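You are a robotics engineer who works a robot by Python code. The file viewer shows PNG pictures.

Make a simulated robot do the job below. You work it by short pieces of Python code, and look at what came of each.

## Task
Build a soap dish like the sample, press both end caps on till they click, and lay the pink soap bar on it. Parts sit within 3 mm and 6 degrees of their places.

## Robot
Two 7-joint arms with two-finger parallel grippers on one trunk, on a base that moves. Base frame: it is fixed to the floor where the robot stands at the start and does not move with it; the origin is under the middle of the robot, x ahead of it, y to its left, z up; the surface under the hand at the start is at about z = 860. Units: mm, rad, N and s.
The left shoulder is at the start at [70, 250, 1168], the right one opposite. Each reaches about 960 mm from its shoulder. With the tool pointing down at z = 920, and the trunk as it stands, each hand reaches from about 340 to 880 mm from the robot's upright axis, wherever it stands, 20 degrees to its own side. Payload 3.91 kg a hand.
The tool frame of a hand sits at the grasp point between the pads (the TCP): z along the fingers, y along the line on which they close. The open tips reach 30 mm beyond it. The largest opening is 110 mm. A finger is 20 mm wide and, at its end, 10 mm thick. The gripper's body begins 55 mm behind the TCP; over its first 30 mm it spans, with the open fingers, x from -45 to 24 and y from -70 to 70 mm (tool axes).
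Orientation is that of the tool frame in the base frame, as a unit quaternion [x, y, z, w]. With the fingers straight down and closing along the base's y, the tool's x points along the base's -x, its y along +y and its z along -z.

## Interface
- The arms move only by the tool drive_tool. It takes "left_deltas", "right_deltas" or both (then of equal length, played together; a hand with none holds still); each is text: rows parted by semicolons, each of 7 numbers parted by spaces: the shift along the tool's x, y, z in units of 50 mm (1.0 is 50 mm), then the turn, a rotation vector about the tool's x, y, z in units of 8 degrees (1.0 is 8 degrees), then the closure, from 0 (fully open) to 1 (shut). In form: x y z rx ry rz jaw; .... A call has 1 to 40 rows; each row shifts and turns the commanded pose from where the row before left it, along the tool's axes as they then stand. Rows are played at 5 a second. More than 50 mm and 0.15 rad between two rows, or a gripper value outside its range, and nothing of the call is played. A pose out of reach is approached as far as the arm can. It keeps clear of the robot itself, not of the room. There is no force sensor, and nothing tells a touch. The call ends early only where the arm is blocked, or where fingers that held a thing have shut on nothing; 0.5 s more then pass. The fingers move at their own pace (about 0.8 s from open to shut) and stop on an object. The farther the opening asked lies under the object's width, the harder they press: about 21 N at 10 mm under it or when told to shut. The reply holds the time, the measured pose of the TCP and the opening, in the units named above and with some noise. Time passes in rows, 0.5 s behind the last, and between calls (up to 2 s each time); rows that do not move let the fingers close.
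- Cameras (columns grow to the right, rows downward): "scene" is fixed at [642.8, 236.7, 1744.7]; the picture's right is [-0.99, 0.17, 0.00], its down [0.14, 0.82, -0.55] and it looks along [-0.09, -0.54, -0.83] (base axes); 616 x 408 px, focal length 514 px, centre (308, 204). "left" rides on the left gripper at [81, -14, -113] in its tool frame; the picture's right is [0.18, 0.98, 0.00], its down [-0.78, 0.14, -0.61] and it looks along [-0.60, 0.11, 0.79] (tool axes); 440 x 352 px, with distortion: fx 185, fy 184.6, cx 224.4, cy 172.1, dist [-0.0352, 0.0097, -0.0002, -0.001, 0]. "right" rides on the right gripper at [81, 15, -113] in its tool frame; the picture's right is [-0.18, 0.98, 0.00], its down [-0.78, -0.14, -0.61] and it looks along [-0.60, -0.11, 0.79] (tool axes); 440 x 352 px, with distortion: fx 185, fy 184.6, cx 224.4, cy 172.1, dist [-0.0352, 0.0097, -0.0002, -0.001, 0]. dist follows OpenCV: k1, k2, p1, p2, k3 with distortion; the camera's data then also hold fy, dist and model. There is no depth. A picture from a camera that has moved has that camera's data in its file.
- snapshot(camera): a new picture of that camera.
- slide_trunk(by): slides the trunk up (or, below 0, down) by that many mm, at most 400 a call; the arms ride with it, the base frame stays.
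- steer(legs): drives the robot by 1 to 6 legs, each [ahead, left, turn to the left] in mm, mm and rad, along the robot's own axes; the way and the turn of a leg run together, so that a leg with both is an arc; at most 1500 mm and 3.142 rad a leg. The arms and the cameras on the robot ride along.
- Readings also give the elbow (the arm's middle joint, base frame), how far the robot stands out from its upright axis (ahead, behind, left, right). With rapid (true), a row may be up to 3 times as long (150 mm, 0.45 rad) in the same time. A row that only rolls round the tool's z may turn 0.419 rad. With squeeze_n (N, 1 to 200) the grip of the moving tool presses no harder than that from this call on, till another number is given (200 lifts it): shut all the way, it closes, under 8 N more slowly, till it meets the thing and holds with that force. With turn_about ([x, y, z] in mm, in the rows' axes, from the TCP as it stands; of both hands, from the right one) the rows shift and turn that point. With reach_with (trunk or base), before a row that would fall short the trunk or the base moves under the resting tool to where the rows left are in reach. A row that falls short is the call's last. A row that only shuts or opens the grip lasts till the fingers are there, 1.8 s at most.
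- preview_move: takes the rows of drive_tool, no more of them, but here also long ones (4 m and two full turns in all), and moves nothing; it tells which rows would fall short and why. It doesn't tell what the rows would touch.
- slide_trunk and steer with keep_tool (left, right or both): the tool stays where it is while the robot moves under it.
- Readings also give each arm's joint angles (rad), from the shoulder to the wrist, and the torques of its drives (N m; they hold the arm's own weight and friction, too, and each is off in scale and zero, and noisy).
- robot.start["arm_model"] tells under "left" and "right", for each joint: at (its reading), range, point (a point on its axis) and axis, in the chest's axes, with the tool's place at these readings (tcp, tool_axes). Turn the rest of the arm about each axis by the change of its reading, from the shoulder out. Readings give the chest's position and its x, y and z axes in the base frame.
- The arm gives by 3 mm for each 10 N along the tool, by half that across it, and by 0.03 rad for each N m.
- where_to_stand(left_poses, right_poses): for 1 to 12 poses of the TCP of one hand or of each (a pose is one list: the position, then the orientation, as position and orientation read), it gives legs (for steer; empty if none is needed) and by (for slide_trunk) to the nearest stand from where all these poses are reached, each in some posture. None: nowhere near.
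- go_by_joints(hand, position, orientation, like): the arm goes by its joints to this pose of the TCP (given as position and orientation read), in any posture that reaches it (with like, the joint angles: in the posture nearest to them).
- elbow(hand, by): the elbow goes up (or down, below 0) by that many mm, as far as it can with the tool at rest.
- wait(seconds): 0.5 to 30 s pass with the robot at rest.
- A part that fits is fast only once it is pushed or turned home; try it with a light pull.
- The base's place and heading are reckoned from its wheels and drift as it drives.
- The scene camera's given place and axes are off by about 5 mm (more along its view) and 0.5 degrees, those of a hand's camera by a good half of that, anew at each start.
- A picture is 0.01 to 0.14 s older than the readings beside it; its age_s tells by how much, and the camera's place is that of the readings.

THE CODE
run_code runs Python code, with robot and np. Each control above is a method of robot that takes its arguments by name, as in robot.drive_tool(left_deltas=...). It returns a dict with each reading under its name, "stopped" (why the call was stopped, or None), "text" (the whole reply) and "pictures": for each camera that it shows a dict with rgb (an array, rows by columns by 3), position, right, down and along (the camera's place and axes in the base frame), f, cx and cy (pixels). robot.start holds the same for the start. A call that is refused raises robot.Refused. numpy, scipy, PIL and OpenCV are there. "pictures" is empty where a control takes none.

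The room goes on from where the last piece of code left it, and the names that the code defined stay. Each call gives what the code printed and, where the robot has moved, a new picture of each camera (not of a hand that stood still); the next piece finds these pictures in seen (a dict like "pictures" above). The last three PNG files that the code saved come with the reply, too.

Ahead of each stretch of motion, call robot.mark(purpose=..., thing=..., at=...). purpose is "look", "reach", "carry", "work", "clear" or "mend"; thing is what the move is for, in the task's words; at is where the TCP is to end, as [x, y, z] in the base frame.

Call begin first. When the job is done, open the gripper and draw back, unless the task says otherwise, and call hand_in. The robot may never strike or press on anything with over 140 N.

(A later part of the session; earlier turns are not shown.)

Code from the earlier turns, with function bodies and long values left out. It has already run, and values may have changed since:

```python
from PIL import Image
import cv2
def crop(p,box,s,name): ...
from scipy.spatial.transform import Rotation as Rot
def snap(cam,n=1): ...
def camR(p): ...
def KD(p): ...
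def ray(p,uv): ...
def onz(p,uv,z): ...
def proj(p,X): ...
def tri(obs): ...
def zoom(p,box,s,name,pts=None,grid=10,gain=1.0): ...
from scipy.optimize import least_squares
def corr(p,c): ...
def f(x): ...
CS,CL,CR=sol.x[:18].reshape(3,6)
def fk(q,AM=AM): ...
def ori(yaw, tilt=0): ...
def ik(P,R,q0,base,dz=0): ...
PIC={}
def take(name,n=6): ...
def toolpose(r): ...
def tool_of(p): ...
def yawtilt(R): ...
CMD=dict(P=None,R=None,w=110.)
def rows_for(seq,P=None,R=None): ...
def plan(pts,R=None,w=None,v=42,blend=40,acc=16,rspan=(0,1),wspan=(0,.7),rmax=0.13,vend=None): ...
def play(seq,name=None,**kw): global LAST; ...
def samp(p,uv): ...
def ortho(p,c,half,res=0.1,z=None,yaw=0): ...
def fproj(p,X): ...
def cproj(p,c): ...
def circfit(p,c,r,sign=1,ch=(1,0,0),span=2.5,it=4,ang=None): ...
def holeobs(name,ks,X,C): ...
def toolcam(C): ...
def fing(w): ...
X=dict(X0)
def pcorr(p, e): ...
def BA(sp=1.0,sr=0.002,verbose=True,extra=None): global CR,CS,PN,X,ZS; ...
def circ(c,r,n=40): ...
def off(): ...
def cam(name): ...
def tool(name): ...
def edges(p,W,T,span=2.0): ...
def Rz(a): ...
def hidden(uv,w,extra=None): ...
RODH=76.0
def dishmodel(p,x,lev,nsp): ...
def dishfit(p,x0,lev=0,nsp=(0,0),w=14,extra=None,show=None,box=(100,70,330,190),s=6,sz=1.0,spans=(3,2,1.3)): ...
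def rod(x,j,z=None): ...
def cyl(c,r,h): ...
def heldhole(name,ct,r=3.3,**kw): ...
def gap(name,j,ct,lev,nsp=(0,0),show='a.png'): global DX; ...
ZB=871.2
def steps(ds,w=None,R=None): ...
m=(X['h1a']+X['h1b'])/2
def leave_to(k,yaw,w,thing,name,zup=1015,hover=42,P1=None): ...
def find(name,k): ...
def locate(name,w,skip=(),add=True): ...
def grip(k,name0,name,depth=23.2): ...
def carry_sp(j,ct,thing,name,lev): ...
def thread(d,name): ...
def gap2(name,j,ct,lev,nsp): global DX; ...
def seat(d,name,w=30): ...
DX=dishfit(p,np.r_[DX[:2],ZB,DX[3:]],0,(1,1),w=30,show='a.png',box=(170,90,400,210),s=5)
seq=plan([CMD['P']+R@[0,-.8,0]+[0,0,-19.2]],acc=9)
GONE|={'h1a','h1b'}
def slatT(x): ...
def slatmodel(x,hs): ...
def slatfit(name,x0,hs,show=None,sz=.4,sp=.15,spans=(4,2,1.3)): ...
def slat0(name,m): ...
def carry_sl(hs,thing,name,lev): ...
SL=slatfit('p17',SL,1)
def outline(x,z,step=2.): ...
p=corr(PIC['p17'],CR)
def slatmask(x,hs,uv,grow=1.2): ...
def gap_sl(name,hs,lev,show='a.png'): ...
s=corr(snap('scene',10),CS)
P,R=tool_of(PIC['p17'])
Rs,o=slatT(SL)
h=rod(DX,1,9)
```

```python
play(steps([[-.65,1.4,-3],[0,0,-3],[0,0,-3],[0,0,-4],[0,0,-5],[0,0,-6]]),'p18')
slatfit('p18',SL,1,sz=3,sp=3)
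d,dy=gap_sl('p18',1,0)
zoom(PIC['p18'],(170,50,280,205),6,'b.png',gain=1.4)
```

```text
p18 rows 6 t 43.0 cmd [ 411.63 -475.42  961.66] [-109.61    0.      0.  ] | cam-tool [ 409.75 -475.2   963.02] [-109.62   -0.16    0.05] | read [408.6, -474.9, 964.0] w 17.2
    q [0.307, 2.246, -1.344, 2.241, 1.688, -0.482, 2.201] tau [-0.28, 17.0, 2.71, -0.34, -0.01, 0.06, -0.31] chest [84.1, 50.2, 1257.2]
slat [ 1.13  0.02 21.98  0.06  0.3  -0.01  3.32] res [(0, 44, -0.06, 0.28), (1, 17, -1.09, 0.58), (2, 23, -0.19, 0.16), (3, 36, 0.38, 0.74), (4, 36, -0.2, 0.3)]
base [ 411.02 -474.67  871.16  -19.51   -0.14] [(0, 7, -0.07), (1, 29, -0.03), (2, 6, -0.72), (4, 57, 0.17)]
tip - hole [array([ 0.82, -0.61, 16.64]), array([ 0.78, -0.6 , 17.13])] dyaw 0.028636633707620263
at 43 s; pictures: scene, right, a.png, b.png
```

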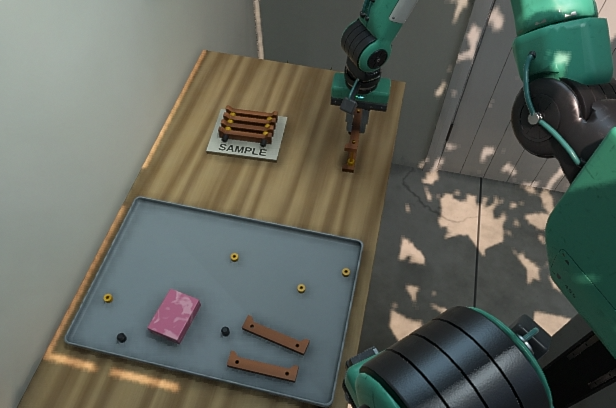

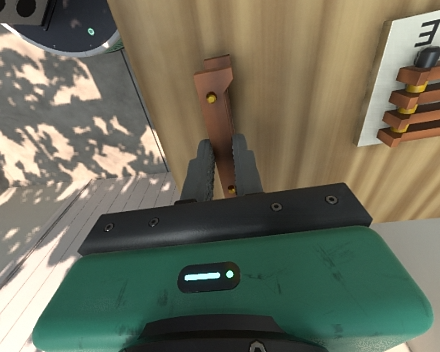

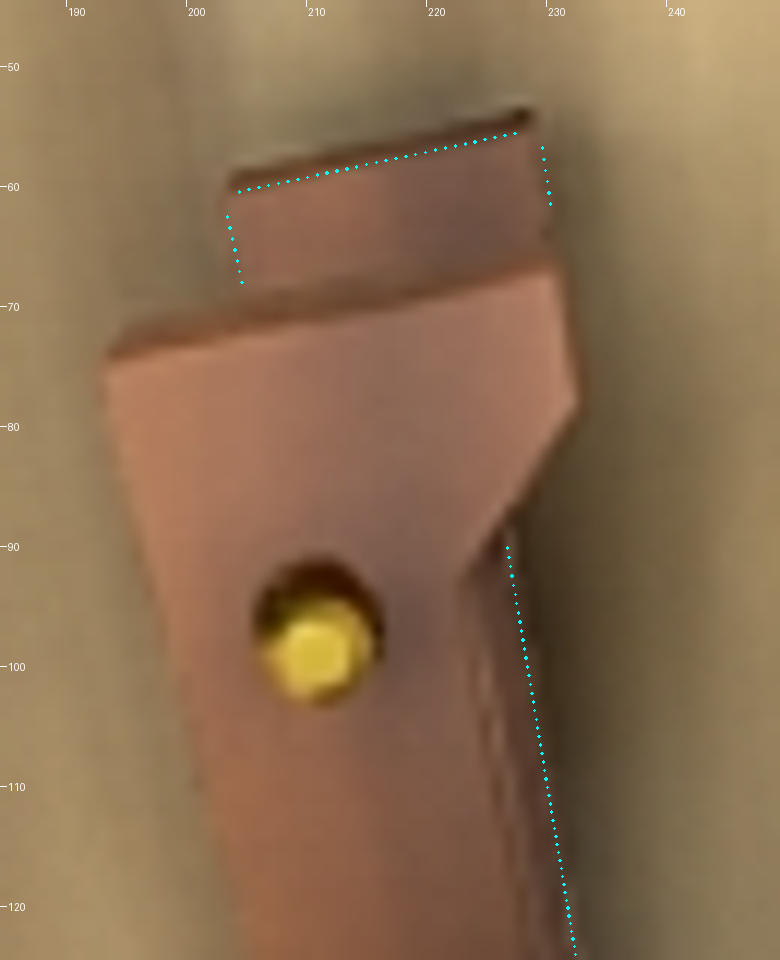

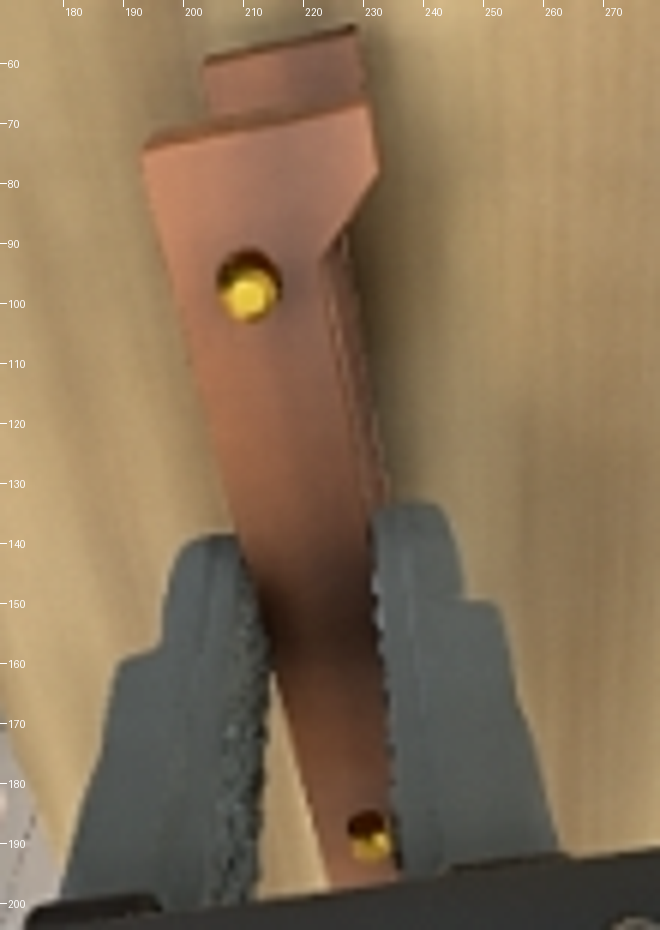

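```python
p=corr(seat(np.array([.3,-.5,-50.2]),'p19',w=32),CR)
zoom(p,(150,45,300,205),6,'a.png',pts=fproj(p,outline(np.r_[DX[:2],ZB,DX[3]],20)[0]),gain=1.3)
def leave_to(k,yaw,w,thing,name,zup=1015,hover=42,P1=None):
    o=np.array([2.,0.2,-1]);P=CMD['P'].copy();T=X[k] if P1 is None else P1
    pts=[[P[0],P[1],zup],np.r_[T[:2],975]+o,T+[0,0,hover]+o]
    L=np.linalg.norm(np.diff(np.r_[[P],pts],axis=0),axis=1).sum()-20;a=(995-P[2])/L
    seq=plan(pts,ori(yaw),w=w,blend=28,rspan=(a,.93),wspan=(.5,.501))
    t=robot.preview_move(right_deltas=rows_for(seq))['text'];assert t.startswith('every'),t
    robot.mark(purpose='reach',thing=thing,at=list(map(float,T+[0,0,23])))
    return play(seq,name)
leave_to('s2',-20,26,'third spacer','p20')
c,ok=find('p20','s2')
zoom(PIC['p20'],(170,90,280,190),8,'b.png',pts=fproj(corr(PIC['p20'],CR),c),gain=1.2)
zoom(snap('scene',8),(320,100,390,180),10,'c.png',gain=1.5)
```

```text
p19 rows 6 t 44.4 cmd [ 411.93 -475.92  912.46] [-109.61    0.      0.  ] | cam-tool [ 408.26 -475.27  913.5 ] [-109.61   -0.07   -0.03] | read [407.9, -476.9, 914.7] w 32.2
    q [0.25, 2.124, -1.367, 2.19, 1.503, -0.421, 2.365] tau [-0.16, 18.74, 2.21, -0.65, 0.07, 0.09, -0.33] chest [83.9, 50.4, 1257.2]
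p20 rows 19 t 48.6 cmd [ 493.94 -177.14  915.33] [-20.  -0.   0.] | cam-tool [ 491.04 -176.61  916.6 ] [-20.14  -0.08   0.02] | read [489.0, -178.0, 917.3] w 25.9
    q [0.127, 1.201, -0.527, 2.416, 1.037, -1.602, 1.571] tau [5.85, 13.35, 5.21, 5.68, -0.02, 0.12, -0.27] chest [83.4, 50.8, 1256.4]
found s2 [ 492.55 -177.25  874.33] 3.34 0.1 vs map [0.61 0.09 0.  ] from tool [  1.51  -0.64 -42.28]
at 49 s; pictures: scene, right, a.png, b.png, c.png
```

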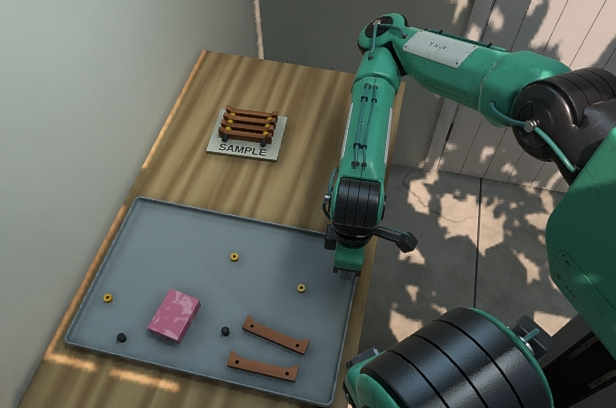

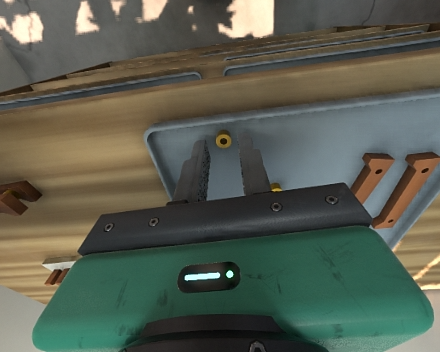

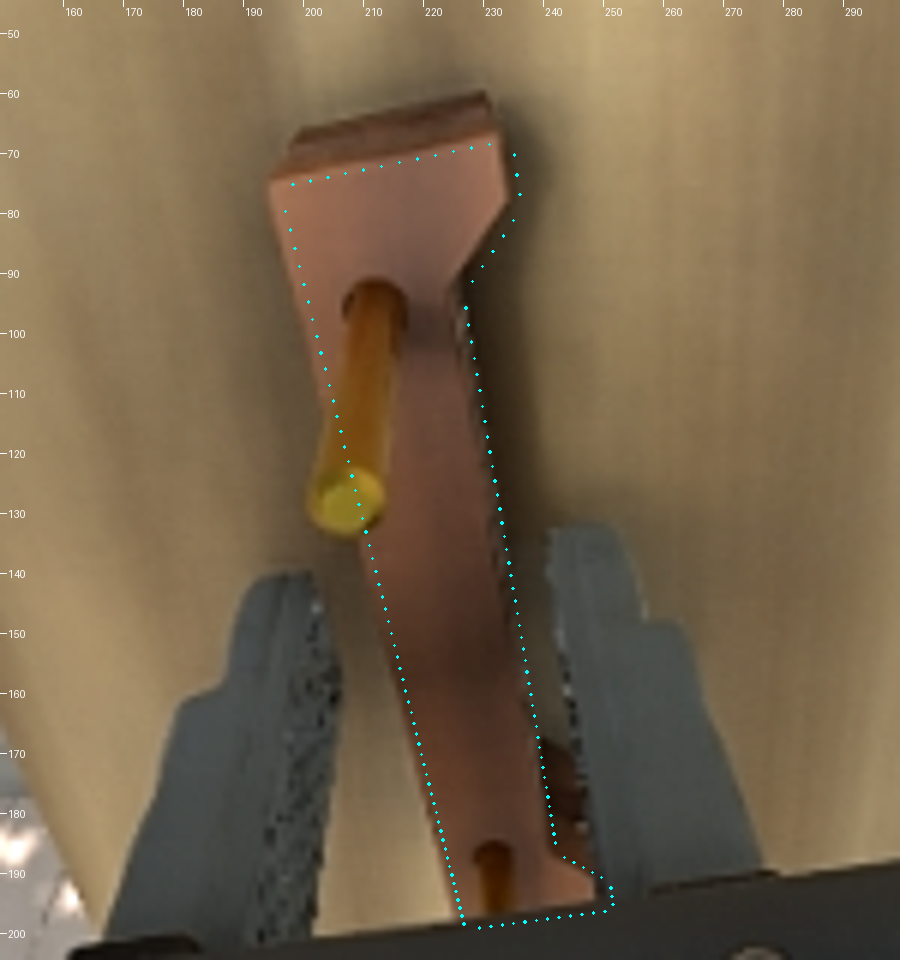

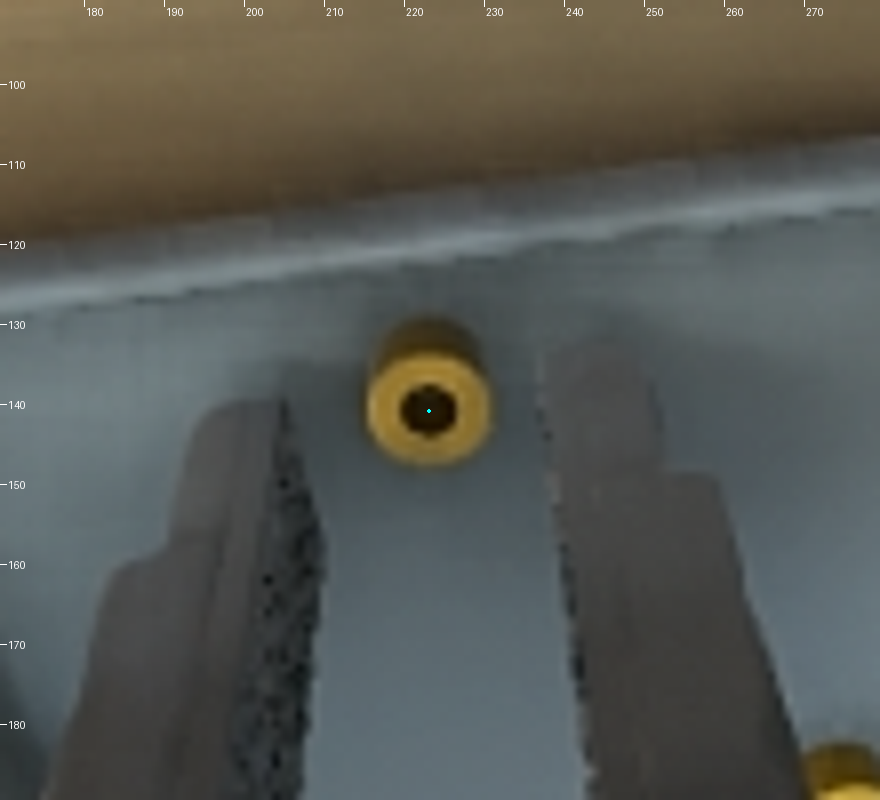

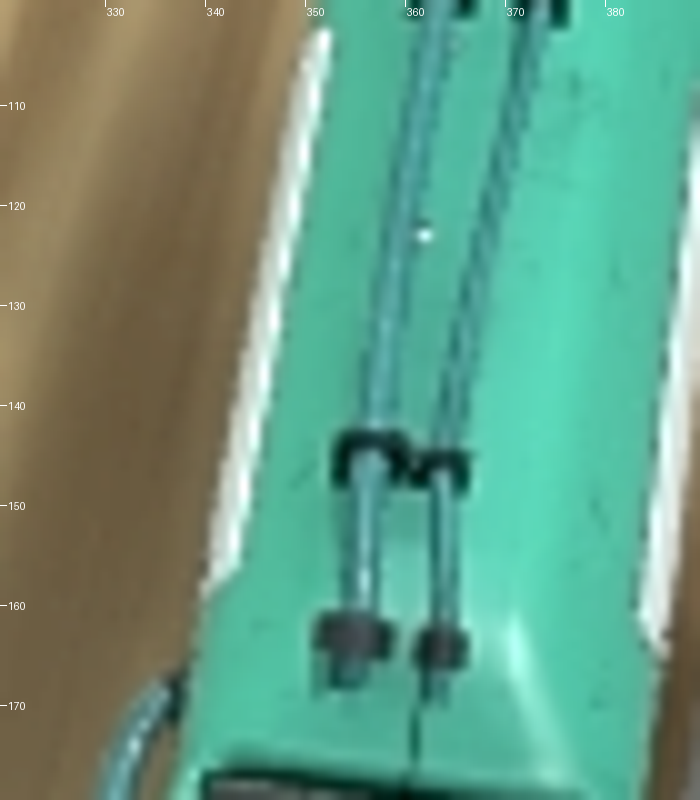

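```python
ct=grip('s2','p20','p21',depth=22.8)
DX[:2]=[409.8,-475]
carry_sp(1,ct,'third spacer','p22',1)
d=gap('p22',1,ct,1,(0,0))
```

```text
locate p20 ['h2a', 'h3a', 's2'] [-0.17 -0.33 -1.05]
p21 rows 4 t 50.3 cmd [ 494.94 -177.52  896.9 ] [-20.  -0.   0.] | cam-tool [ 492.71 -176.83  896.23] [-20.15   0.18   0.08] | read [492.3, -176.6, 897.4] w 13.3
    q [0.108, 1.18, -0.552, 2.384, 0.997, -1.576, 1.553] tau [6.82, 12.09, 4.8, 5.06, -0.06, -0.09, -0.29] chest [83.3, 50.7, 1256.4]
locate p21 ['h2a'] [-0.33  0.76  0.01]
in hand (array([ 0.22,  0.16, 21.92]), np.float64(3.242072282643468), np.float64(0.09198263641178753))
p22 rows 13 t 53.4 cmd [ 427.07 -433.76  983.42] [-19.53   0.    -0.  ] | cam-tool [ 423.7  -433.06  984.84] [-19.62   0.12  -0.05] | read [423.4, -435.4, 986.1] w 13.2
    q [0.387, 2.248, -1.257, 2.325, 1.623, -0.623, 0.777] tau [-0.83, 15.06, 3.43, -0.32, 0.0, -0.08, -0.39] chest [83.8, 49.8, 1256.1]
dish [ 409.1  -473.48  873.15  -19.54    2.87   -0.02] n 229 res [(0, 31, 0.1), (1, 31, -0.01), (2, 19, -0.01), (3, 26, 0.17), (4, 58, -0.0), (5, 39, 0.04), (6, 11, -0.09), (7, 14, -0.38)]
held [ 0.11  0.07 21.92] 3.19 0.22 tip - part bottom [ 0.28  0.94 -4.77]
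at 53 s; pictures: scene, right, a.png
```

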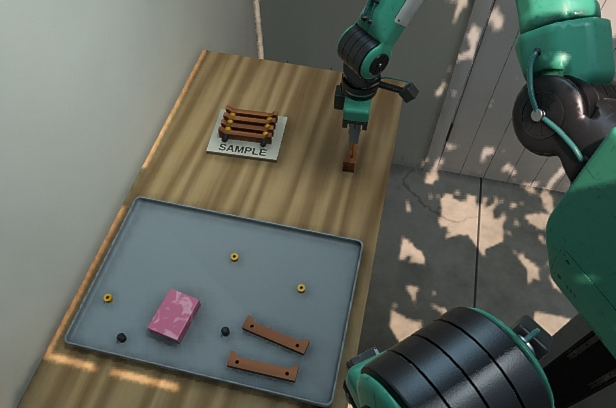

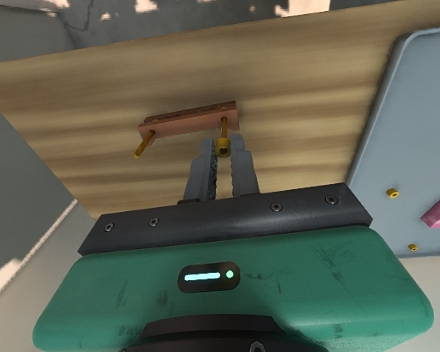

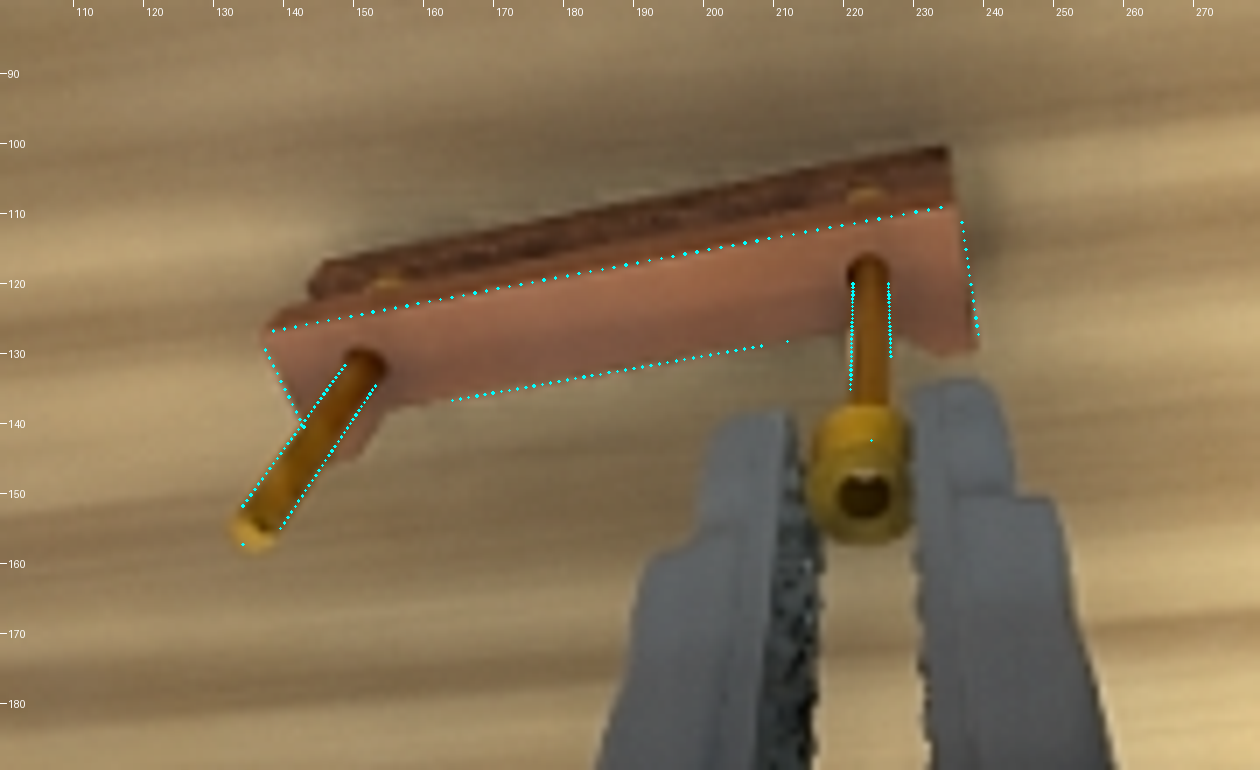

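```python
tc=toolcam(CR)
ims=[zoom(PIC[n],(208,130,238,162),12,None,pts=fproj(tc,cyl(c_,7,9)),gain=1.5) for n,c_ in [('p7',[0,0,23.3]),('p21',ct),('p22',ct)]]
Image.fromarray(np.hstack(ims)).save('b.png')
thread(d+[-.3,0,-1],'p23')
d=gap2('p23',1,ct,1,(0,0))
```

```text
p23 rows 5 t 54.8 cmd [ 427.04 -432.82  960.65] [-19.53   0.    -0.  ] | cam-tool [ 423.63 -430.94  962.19] [-19.57   0.1   -0.12] | read [423.7, -432.5, 962.6] w 13.4
    q [0.36, 2.189, -1.272, 2.313, 1.527, -0.595, 0.86] tau [-0.48, 16.13, 3.35, 0.64, -0.08, -0.06, -0.28] chest [83.9, 49.7, 1256.1]
dish [ 409.   -473.2   873.58  -19.1     2.84   -0.03] n 186 res [(0, 31, -0.04), (1, 31, -0.04), (2, 10, -0.03), (3, 10, 0.89), (4, 58, -0.01), (5, 28, -0.13), (6, 11, 0.12), (7, 7, -0.27)]
seat - part bottom [  0.    -0.87 -37.69]
at 55 s; pictures: scene, right, b.png, a.png
```

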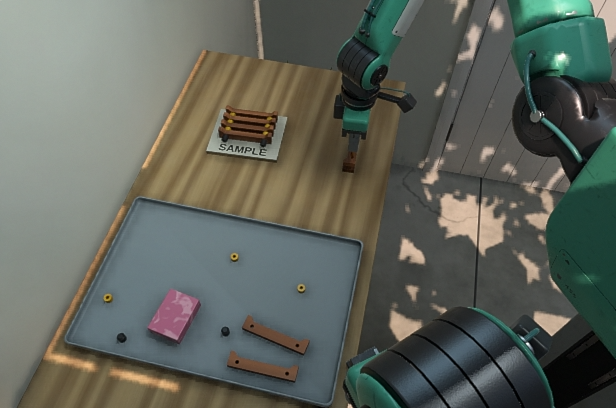

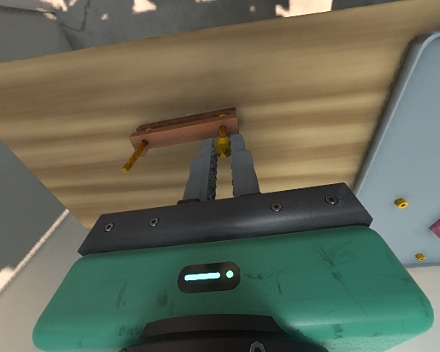

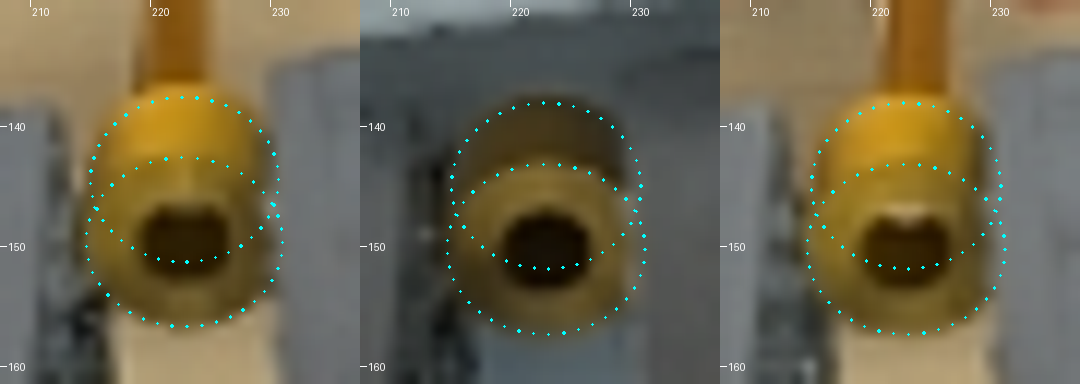

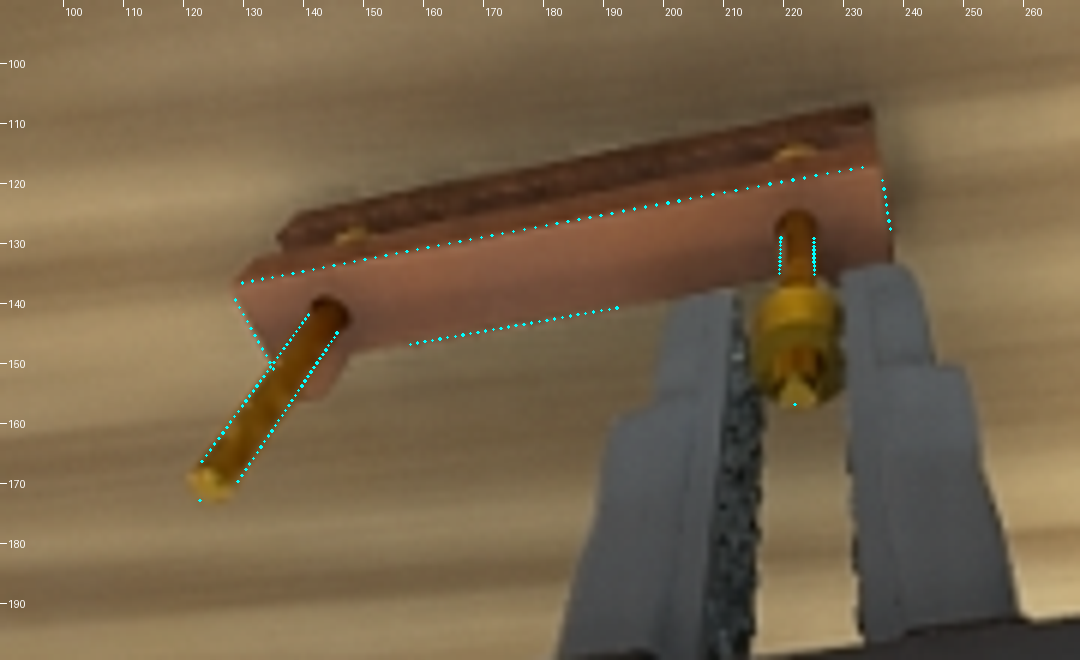

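```python
p=corr(seat(d*[1,.6,1],'p24'),CR)
DX=dishfit(p,np.r_[DX[:2],ZB+1,DX[3:]],1,(0,1),w=30,show='a.png',box=(80,100,280,210),s=5)
leave_to('s3',-20,28,'fourth spacer','p25')
c,ok=find('p25','s3')
sy=np.degrees(np.arctan2(*(X['p2']-X['p1'])[1::-1]));print(sy,X['p1'],X['p2'])
cs=(X['p1']+X['p2'])/2+Rz(sy)@[0,-50,0]
Image.fromarray(np.clip(np.hstack([ortho(corr(PIC[n],CR),cs+[0,0,18],(65,50),0.2,yaw=sy) for n in ['p1','p17']])*1.3,0,255).astype(np.uint8)).save('b.png')
for n in ['p1','p17']: print(Rz(-sy)@(corr(PIC[n],CR)['position']-cs-[0,0,18]))
```

```text
p24 rows 6 t 56.4 cmd [ 427.05 -433.34  923.96] [-19.53   0.    -0.  ] | cam-tool [ 424.83 -433.01  925.83] [-19.68  -0.03   0.07] | read [423.8, -432.8, 926.5] w 29.5
    q [0.333, 2.096, -1.311, 2.272, 1.389, -0.562, 0.967] tau [-0.37, 16.31, 3.45, 0.61, -0.03, 0.03, -0.3] chest [84.1, 49.6, 1256.1]
dish [ 410.46 -474.35  873.24  -19.82    2.84    0.02] n 161 res [(0, 31, 0.01), (1, 31, -0.03), (2, 25, -0.08), (3, 25, 0.04), (4, 23, 0.01), (5, 15, -0.05), (6, 11, 0.03)]
p25 rows 13 t 59.5 cmd [ 583.23 -158.81  915.33] [-20.   0.  -0.] | cam-tool [ 579.71 -157.74  914.43] [-19.98  -0.    -0.13] | read [579.3, -158.1, 915.3] w 29.5
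    q [0.393, 1.054, -0.634, 2.178, 1.073, -1.696, 1.447] tau [11.67, 10.24, 5.82, 4.15, -0.18, 0.13, -0.31] chest [86.0, 51.8, 1257.9]
found s3 [ 580.29 -158.87  874.33] 3.23 0.11 vs map [-0.94  0.14  0.  ] from tool [  0.58  -1.13 -40.1 ]
70.7374412273877 [ 540.12 -594.4   871.45] [ 583.24 -471.03  871.48]
[198.28 160.42 346.29]
[ 83.27 196.12 211.89]
at 60 s; pictures: scene, right, a.png, b.png
```

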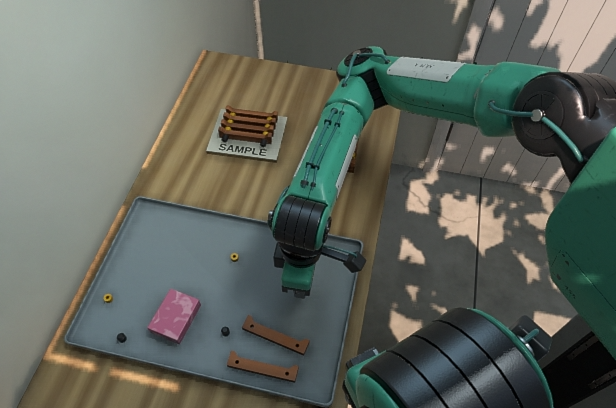

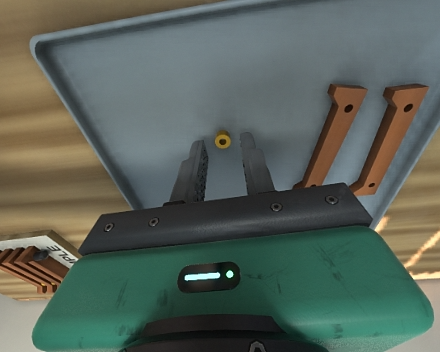

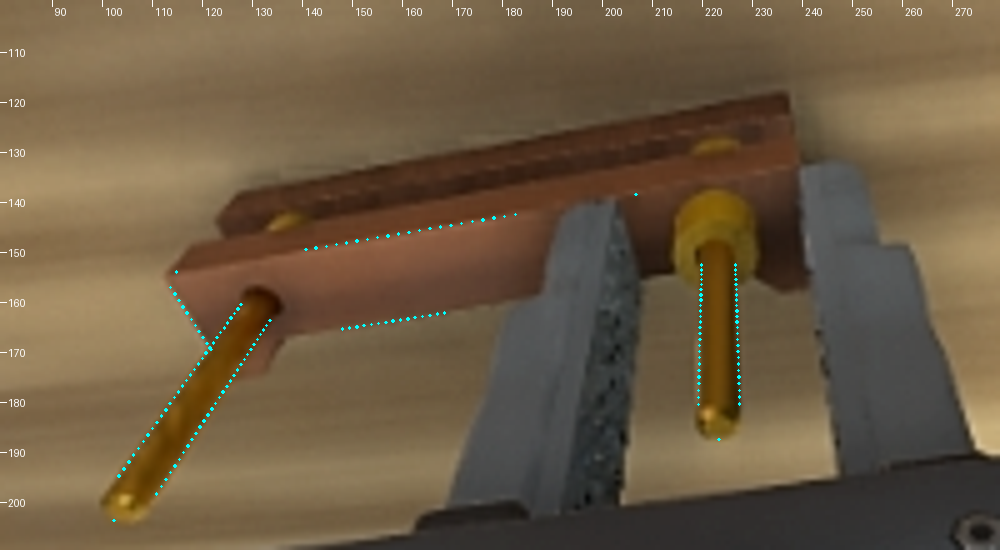

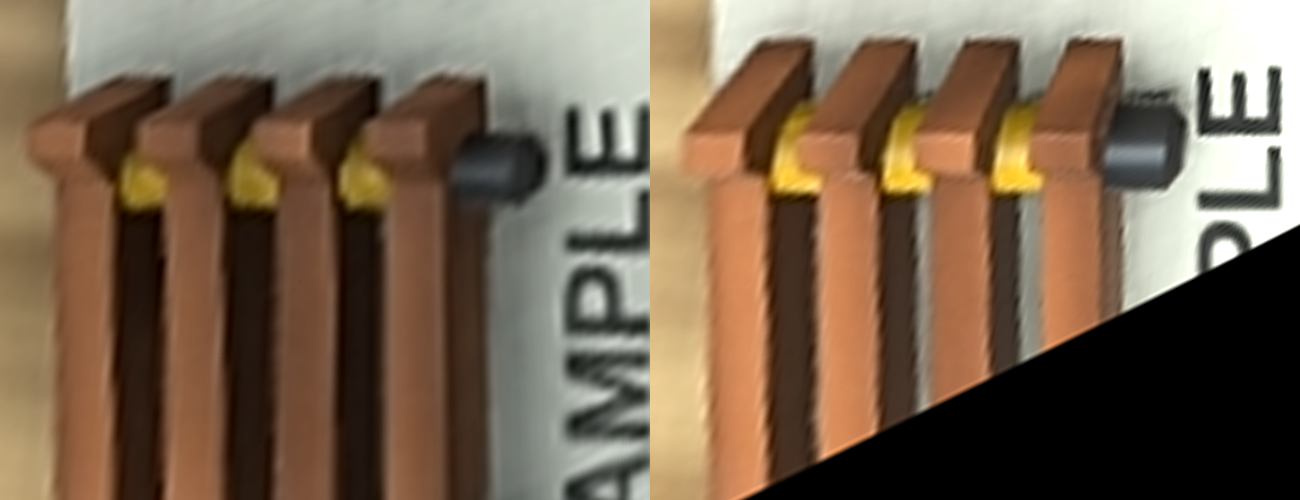

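```python
ct=grip('s3','p25','p26',depth=22.8)
carry_sp(0,ct,'fourth spacer','p27',1.1)
d=gap('p27',0,ct,1.1,(0,1))
```

```text
locate p25 ['h2a', 'h3a', 's3'] [ 0.69 -0.04  0.55]
p26 rows 4 t 61.6 cmd [ 584.07 -160.08  897.48] [-20.   0.  -0.] | cam-tool [ 581.36 -159.96  897.5 ] [-20.01   0.01  -0.02] | read [580.9, -160.4, 898.9] w 14.0
    q [0.37, 1.047, -0.648, 2.154, 1.044, -1.66, 1.429] tau [11.54, 10.84, 5.54, 4.43, 0.0, -0.07, -0.29] chest [85.7, 51.5, 1257.9]
locate p26 ['h2a'] [-0.02  0.86  0.4 ]
in hand (array([-0.49, -0.03, 23.57]), np.float64(3.353145064872429), np.float64(0.09373310751631844))
p27 rows 16 t 65.3 cmd [ 397.49 -515.55  985.07] [-19.82   0.    -0.  ] | cam-tool [ 392.87 -513.58  987.  ] [-20.    -0.01   0.08] | read [392.9, -514.5, 988.5] w 13.9
    q [0.553, 2.307, -1.478, 2.18, 1.803, -0.637, 0.398] tau [-3.01, 15.75, 3.79, -1.26, 0.01, -0.06, -0.25] chest [82.5, 50.1, 1256.1]
dish [ 409.4  -473.46  868.87  -19.21    2.68    0.04] n 202 res [(0, 25, -0.11), (1, 25, 0.34), (2, 24, 0.26), (3, 24, -0.24), (4, 34, -0.03), (5, 43, 0.05), (6, 13, -0.51), (7, 14, 0.08)]
held [-0.64 -0.03 23.57] 3.27 0.22 tip - part bottom [ 1.44 -1.23 -9.56]
at 65 s; pictures: scene, right, a.png
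```

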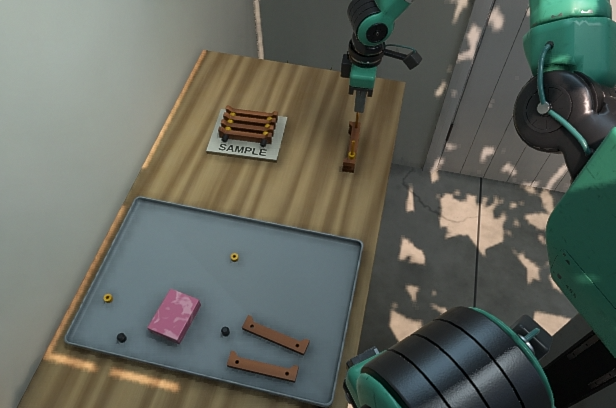

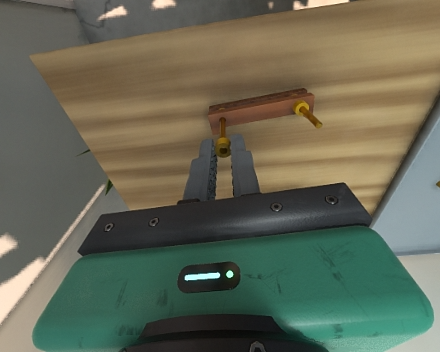

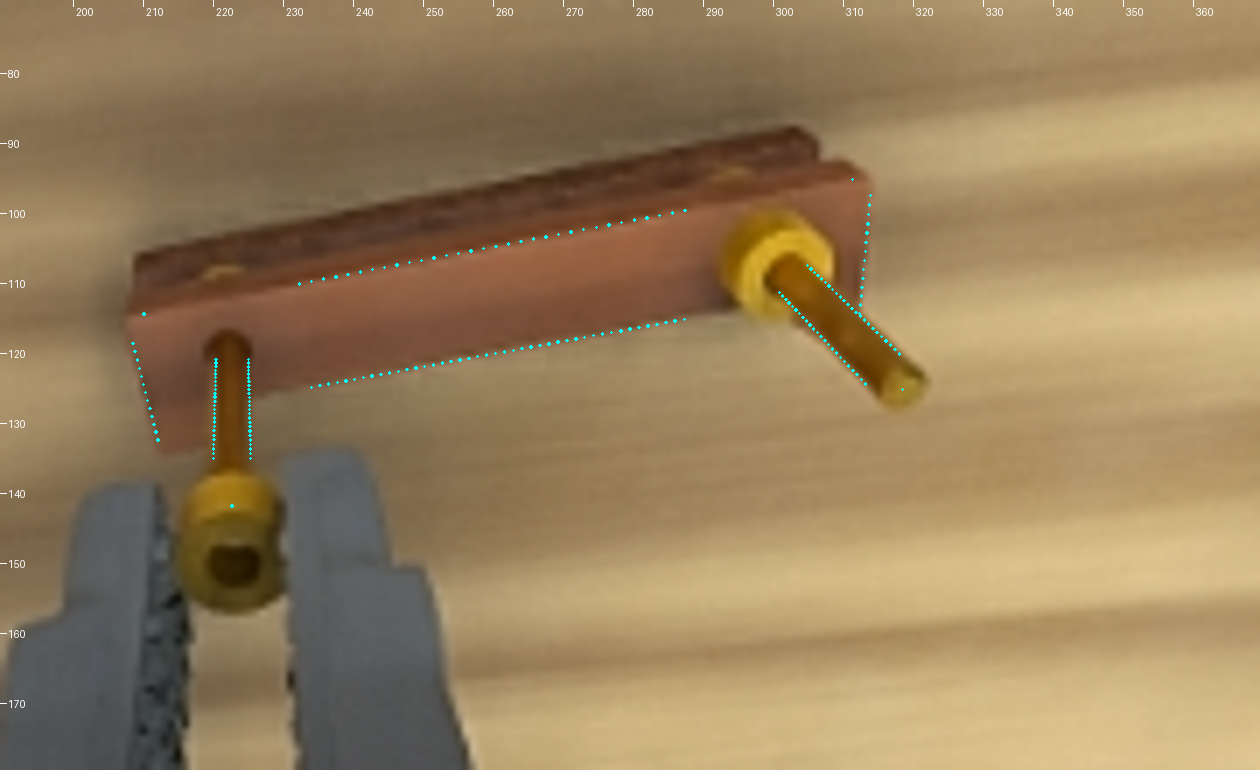

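```python
# x: 0-2 origin, 3 yaw, 4 rod radius, 5 edge bias, 6,7,8 play of the top slat (x at A, x at B, y), 9 height of the tip's centre
def dishmodel(p,x,lev,nsp):
    R=Rz(x[3]);o=x[:3];c=R.T@(p['position']-o);W=[];T=[];K=[];b=x[5];zt=lev*20.
    for j,y in enumerate((-44,44)):
        if nsp[j]==2: continue
        v=c[:2]-[0,y];D=np.linalg.norm(v);v/=D;nn=np.array([-v[1],v[0]])
        for s in(-1,1):
            e=x[4]*(s*nn*np.sqrt(1-(x[4]/D)**2)+v*x[4]/D)
            for z in np.arange(zt+2+(10 if nsp[j] else 0),RODH-4,1.5): W.append([e[0],y+e[1],z]);T.append([0,0,1]);K.append(j*2+(s>0))
        C=np.array([0,y,x[9]]);a=c-C;a/=np.linalg.norm(a);e1=np.r_[nn,0];e2=np.cross(a,e1);e2*=np.sign(e2[2])
        for t in np.linspace(.2,np.pi-.2,12): W.append(C+x[4]*(np.cos(t)*e1+np.sin(t)*e2));T.append(-np.sin(t)*e1+np.cos(t)*e2);K.append(9)
    pl=lambda y:(x[6]*(44-y)+x[7]*(44+y))/88*(lev>0)
    for y in np.arange(-57,57.1,2):
        if not(any(nsp) and abs(abs(y)-44)<12): W.append([-9-b+pl(y),y,zt]);T.append([0,1,0]);K.append(4)
        W.append([-9,y,-12]);T.append([0,1,0]);K.append(8)
    for y in np.arange(-32,32.1,1.5): W.append([9+b+pl(y),y,zt]);T.append([0,1,0]);K.append(5)
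    for s in(-1,1):
        for xx in np.arange(-6,14.1,1.): W.append([xx,s*(60+b)+x[8]*(lev>0),zt]);T.append([1,0,0]);K.append(6+(s>0))
    return np.array(W)@R.T+o,np.array(T,float)@R.T,np.array(K)
TIPZ=73.5
def dishfit(p,x0,lev=0,nsp=(0,0),w=14,extra=None,show=None,box=(100,70,330,190),s=6,sz=1.0,spans=(2.5,1.8,1.3,1.3),st=.2):
    x=np.r_[np.array(x0,float)[:4],2.9,0,0,0,0,TIPZ]
    for span in spans:
        W,T,K=dishmodel(p,x,lev,nsp);E,n,pk=edges(p,W,T,span)
        ok=(~hidden(fproj(p,W),w,extra))&(pk>7)
        wt=np.where(K==8,.6,1)
        def f(x):
            r=((fproj(p,dishmodel(p,x,lev,nsp)[0])-E)*n).sum(1)
            return np.r_[(wt*r/(1+(r/.4)**2)**.25)[ok],(x[2]-x0[2])/sz*1.2,(x[4]-2.9)*6,x[5]*5,x[6:9]/.35,(x[9]-TIPZ)/st]
        so=least_squares(f,x);x=so.x
    r=so.fun[:-7]/wt[ok]
    print('dish',x,'res',[(k,int((K[ok]==k).sum()),round(float(np.median(r[K[ok]==k])),2)) for k in range(10) if (K[ok]==k).any()])
    if show: zoom(p,box,s,show,pts=fproj(p,dishmodel(p,x,lev,nsp)[0])[ok],gain=1.2)
    return x
for n,lv,ns,w,x0 in [('p7',0,(0,0),14,[410.2,-475.4,ZB,-19.9]),('p8',0,(0,0),14,[410.2,-475.4,ZB,-19.9]),('p12',0,(0,1),14,[410,-475.1,ZB,-19.1]),('p14',0,(1,1),30,[410.4,-475.9,ZB,-19.5]),('p22',1.1,(0,0),14,[409.1,-473.5,ZB,-19.5]),('p24',1.1,(0,1),30,[410.4,-474.4,ZB,-19.8])]:
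    print(n,end=' ');dishfit(corr(PIC[n],CR),x0,lv,ns,w,extra=[cyl([0,0,23],7,10)],st=5)
DX[:2]=[408.6,-473.7]
d=gap('p27',0,ct,1.1,(0,1))
```

```text
p7 dish [ 410.21 -475.47  871.06  -19.92    2.81    0.06    0.      0.      0.     72.94] res [(0, 47, 0.07), (1, 47, -0.03), (2, 41, -0.08), (3, 41, 0.17), (4, 58, 0.06), (5, 43, -0.03), (6, 16, 0.07), (7, 20, -0.01), (8, 58, -0.11), (9, 12, -0.04)]
p8 dish [ 410.13 -475.75  871.77  -20.06    2.83    0.08    0.      0.      0.     73.66] res [(0, 47, -0.06), (1, 47, -0.07), (2, 24, 0.01), (3, 24, 0.26), (4, 58, 0.03), (5, 34, -0.11), (6, 13, 0.09), (7, 20, -0.4), (8, 58, -0.12), (9, 12, -0.03)]
p12 dish [ 410.02 -475.1   871.05  -19.06    2.88    0.02    0.      0.      0.     73.97] res [(0, 41, 0.07), (1, 41, -0.16), (2, 40, -0.05), (3, 40, 0.03), (4, 34, 0.07), (5, 43, -0.07), (6, 18, -0.07), (7, 21, -0.16), (8, 58, -0.16), (9, 12, 0.02)]
p14 dish [ 410.58 -476.01  871.29  -19.22    2.95   -0.04    0.      0.      0.     73.83] res [(0, 25, 0.05), (1, 25, -0.15), (2, 40, -0.04), (3, 37, 0.04), (4, 24, 0.03), (5, 20, 0.05), (7, 21, -0.1), (8, 58, -0.3), (9, 10, -0.02)]
p22 dish [ 409.26 -473.6   871.03  -19.67    2.89   -0.01   -0.06   -0.15   -0.14   69.56] res [(0, 32, 0.06), (1, 32, -0.02), (2, 20, -0.02), (3, 26, 0.17), (4, 58, 0.04), (5, 43, 0.05), (6, 17, 0.02), (7, 21, -0.2), (8, 58, -0.15), (9, 12, -0.04)]
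p24 dish [ 410.6  -474.39  871.21  -20.05    2.85    0.04   -0.01   -0.07   -0.     72.46] res [(0, 32, 0.03), (1, 32, -0.0), (2, 18, 0.01), (3, 18, 0.08), (4, 23, 0.02), (5, 15, -0.03), (6, 17, 0.03), (8, 58, -0.15), (9, 24, 0.08)]
dish [ 409.08 -473.43  870.5   -19.41    2.83   -0.05   -0.21   -0.3    -0.29   73.53] res [(0, 26, -0.1), (1, 26, 0.47), (2, 26, 0.04), (3, 26, -0.11), (4, 34, 0.07), (5, 43, 0.09), (6, 21, -0.07), (7, 21, -0.13), (8, 58, -0.12), (9, 12, -0.16)]
held [-0.64 -0.03 23.57] 3.27 0.22 tip - part bottom [ 0.98 -1.14 -7.94]
at 65 s; pictures: a.png
```

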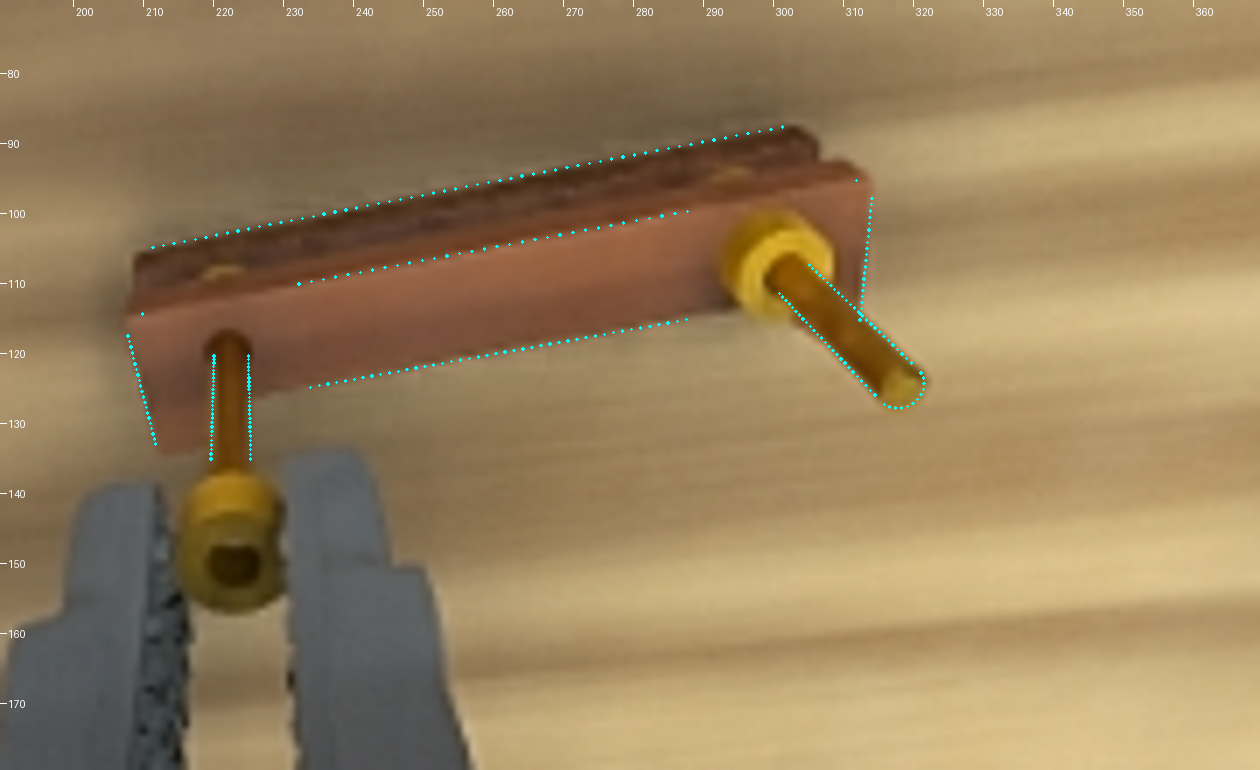

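```python
thread(np.array([.55,-.8,d[2]+1]),'p28')
d=gap2('p28',0,ct,1.1,(0,1))
```

```text
p28 rows 5 t 66.8 cmd [ 398.04 -516.35  961.13] [-19.82   0.    -0.  ] | cam-tool [ 395.45 -517.35  962.17] [-20.04  -0.     0.12] | read [395.9, -517.9, 963.4] w 13.9
    q [0.529, 2.246, -1.506, 2.155, 1.747, -0.588, 0.447] tau [-3.04, 16.06, 4.42, -0.76, -0.2, 0.13, -0.25] chest [82.8, 50.0, 1256.1]
dish [ 409.45 -475.72  871.38  -19.23    2.93   -0.03   -0.12   -0.22   -0.14   73.55] res [(0, 12, -0.06), (1, 12, 0.25), (2, 26, -0.01), (3, 26, 0.04), (4, 34, 0.02), (5, 34, 0.12), (6, 11, -0.15), (7, 21, 0.0), (8, 58, -0.12), (9, 12, -0.17)]
seat - part bottom [ -0.97   0.21 -36.22]
at 67 s; pictures: scene, right, a.png
```

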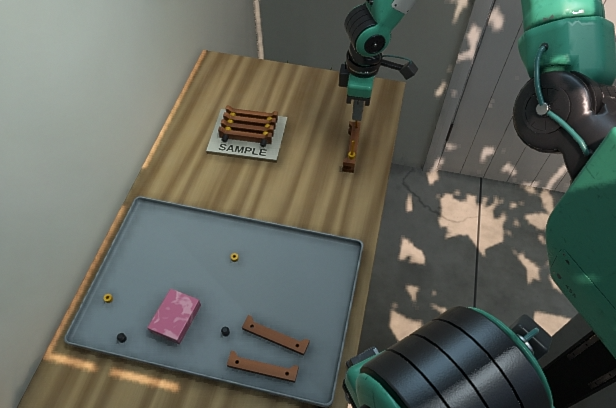

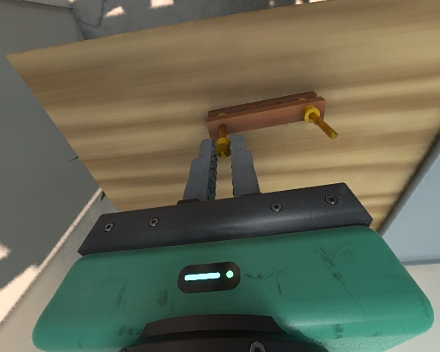

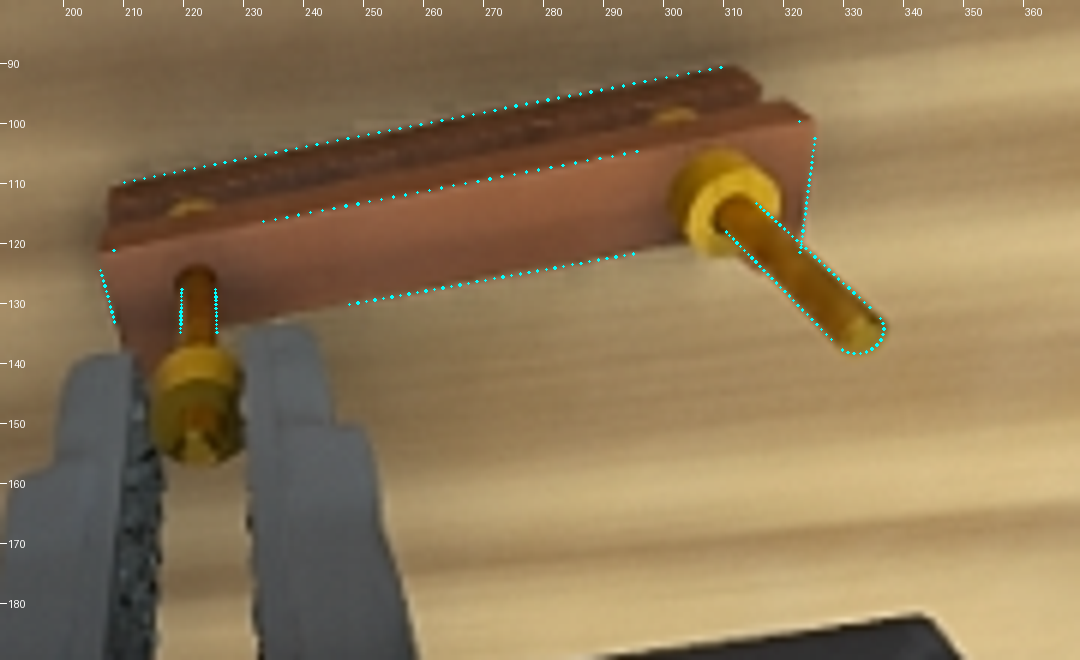

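```python
p=corr(seat(d*[.7,1,1]+[0,0,.7],'p29'),CR)
DX=dishfit(p,np.r_[DX[:2],ZB,DX[3:]],1.1,(1,1),w=30,show='a.png',box=(170,90,400,210),s=5)
def slatpose(n): a,b=X['h%da'%n],X['h%db'%n];return (a+b)/2,np.degrees(np.arctan2(*(b-a)[1::-1]))
m,yw=slatpose(2)
leave_to(None,yw,30,'second slat','p30',P1=m)
locate('p30',30);P,R=tool('p30');print(R.T@(m-P))
zoom(PIC['p30'],(150,50,300,200),6,'b.png',pts=fproj(cam('p30'),[X['h2a'],X['h2b']]),gain=1.2)
```

```text
p29 rows 5 t 68.2 cmd [ 397.36 -516.14  926.61] [-19.82   0.    -0.  ] | cam-tool [ 394.8  -515.47  926.68] [-20.03   0.05   0.19] | read [393.5, -515.6, 926.9] w 29.6
    q [0.499, 2.168, -1.548, 2.126, 1.662, -0.518, 0.522] tau [-2.79, 17.18, 3.08, -0.16, -0.17, 0.08, -0.2] chest [82.8, 50.1, 1256.1]
dish [ 410.08 -474.32  870.85  -19.79    2.93   -0.1    -0.1    -0.17   -0.28   73.52] res [(0, 26, 0.05), (1, 26, -0.18), (2, 26, -0.03), (3, 26, 0.1), (4, 23, 0.08), (5, 21, 0.11), (7, 21, -0.16), (8, 58, -0.31), (9, 24, -0.04)]
p30 rows 18 t 72.3 cmd [645.16 -75.49 916.98] [-33.04   0.    -0.  ] | cam-tool [642.36 -73.52 915.39] [-33.07   0.1   -0.13] | read [642.3, -75.0, 917.5] w 29.6
    q [0.735, 0.855, -0.916, 1.967, 1.082, -1.726, 1.733] tau [15.73, 7.68, 7.44, 4.72, -0.12, 0.14, -0.34] chest [85.6, 51.6, 1257.8]
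locate p30 ['h2a', 'h2b', 'h3a', 'h3b'] [ 0.05 -0.06  0.46]
[-1.87 -1.26 39.88]
at 72 s; pictures: scene, right, a.png, b.png
```

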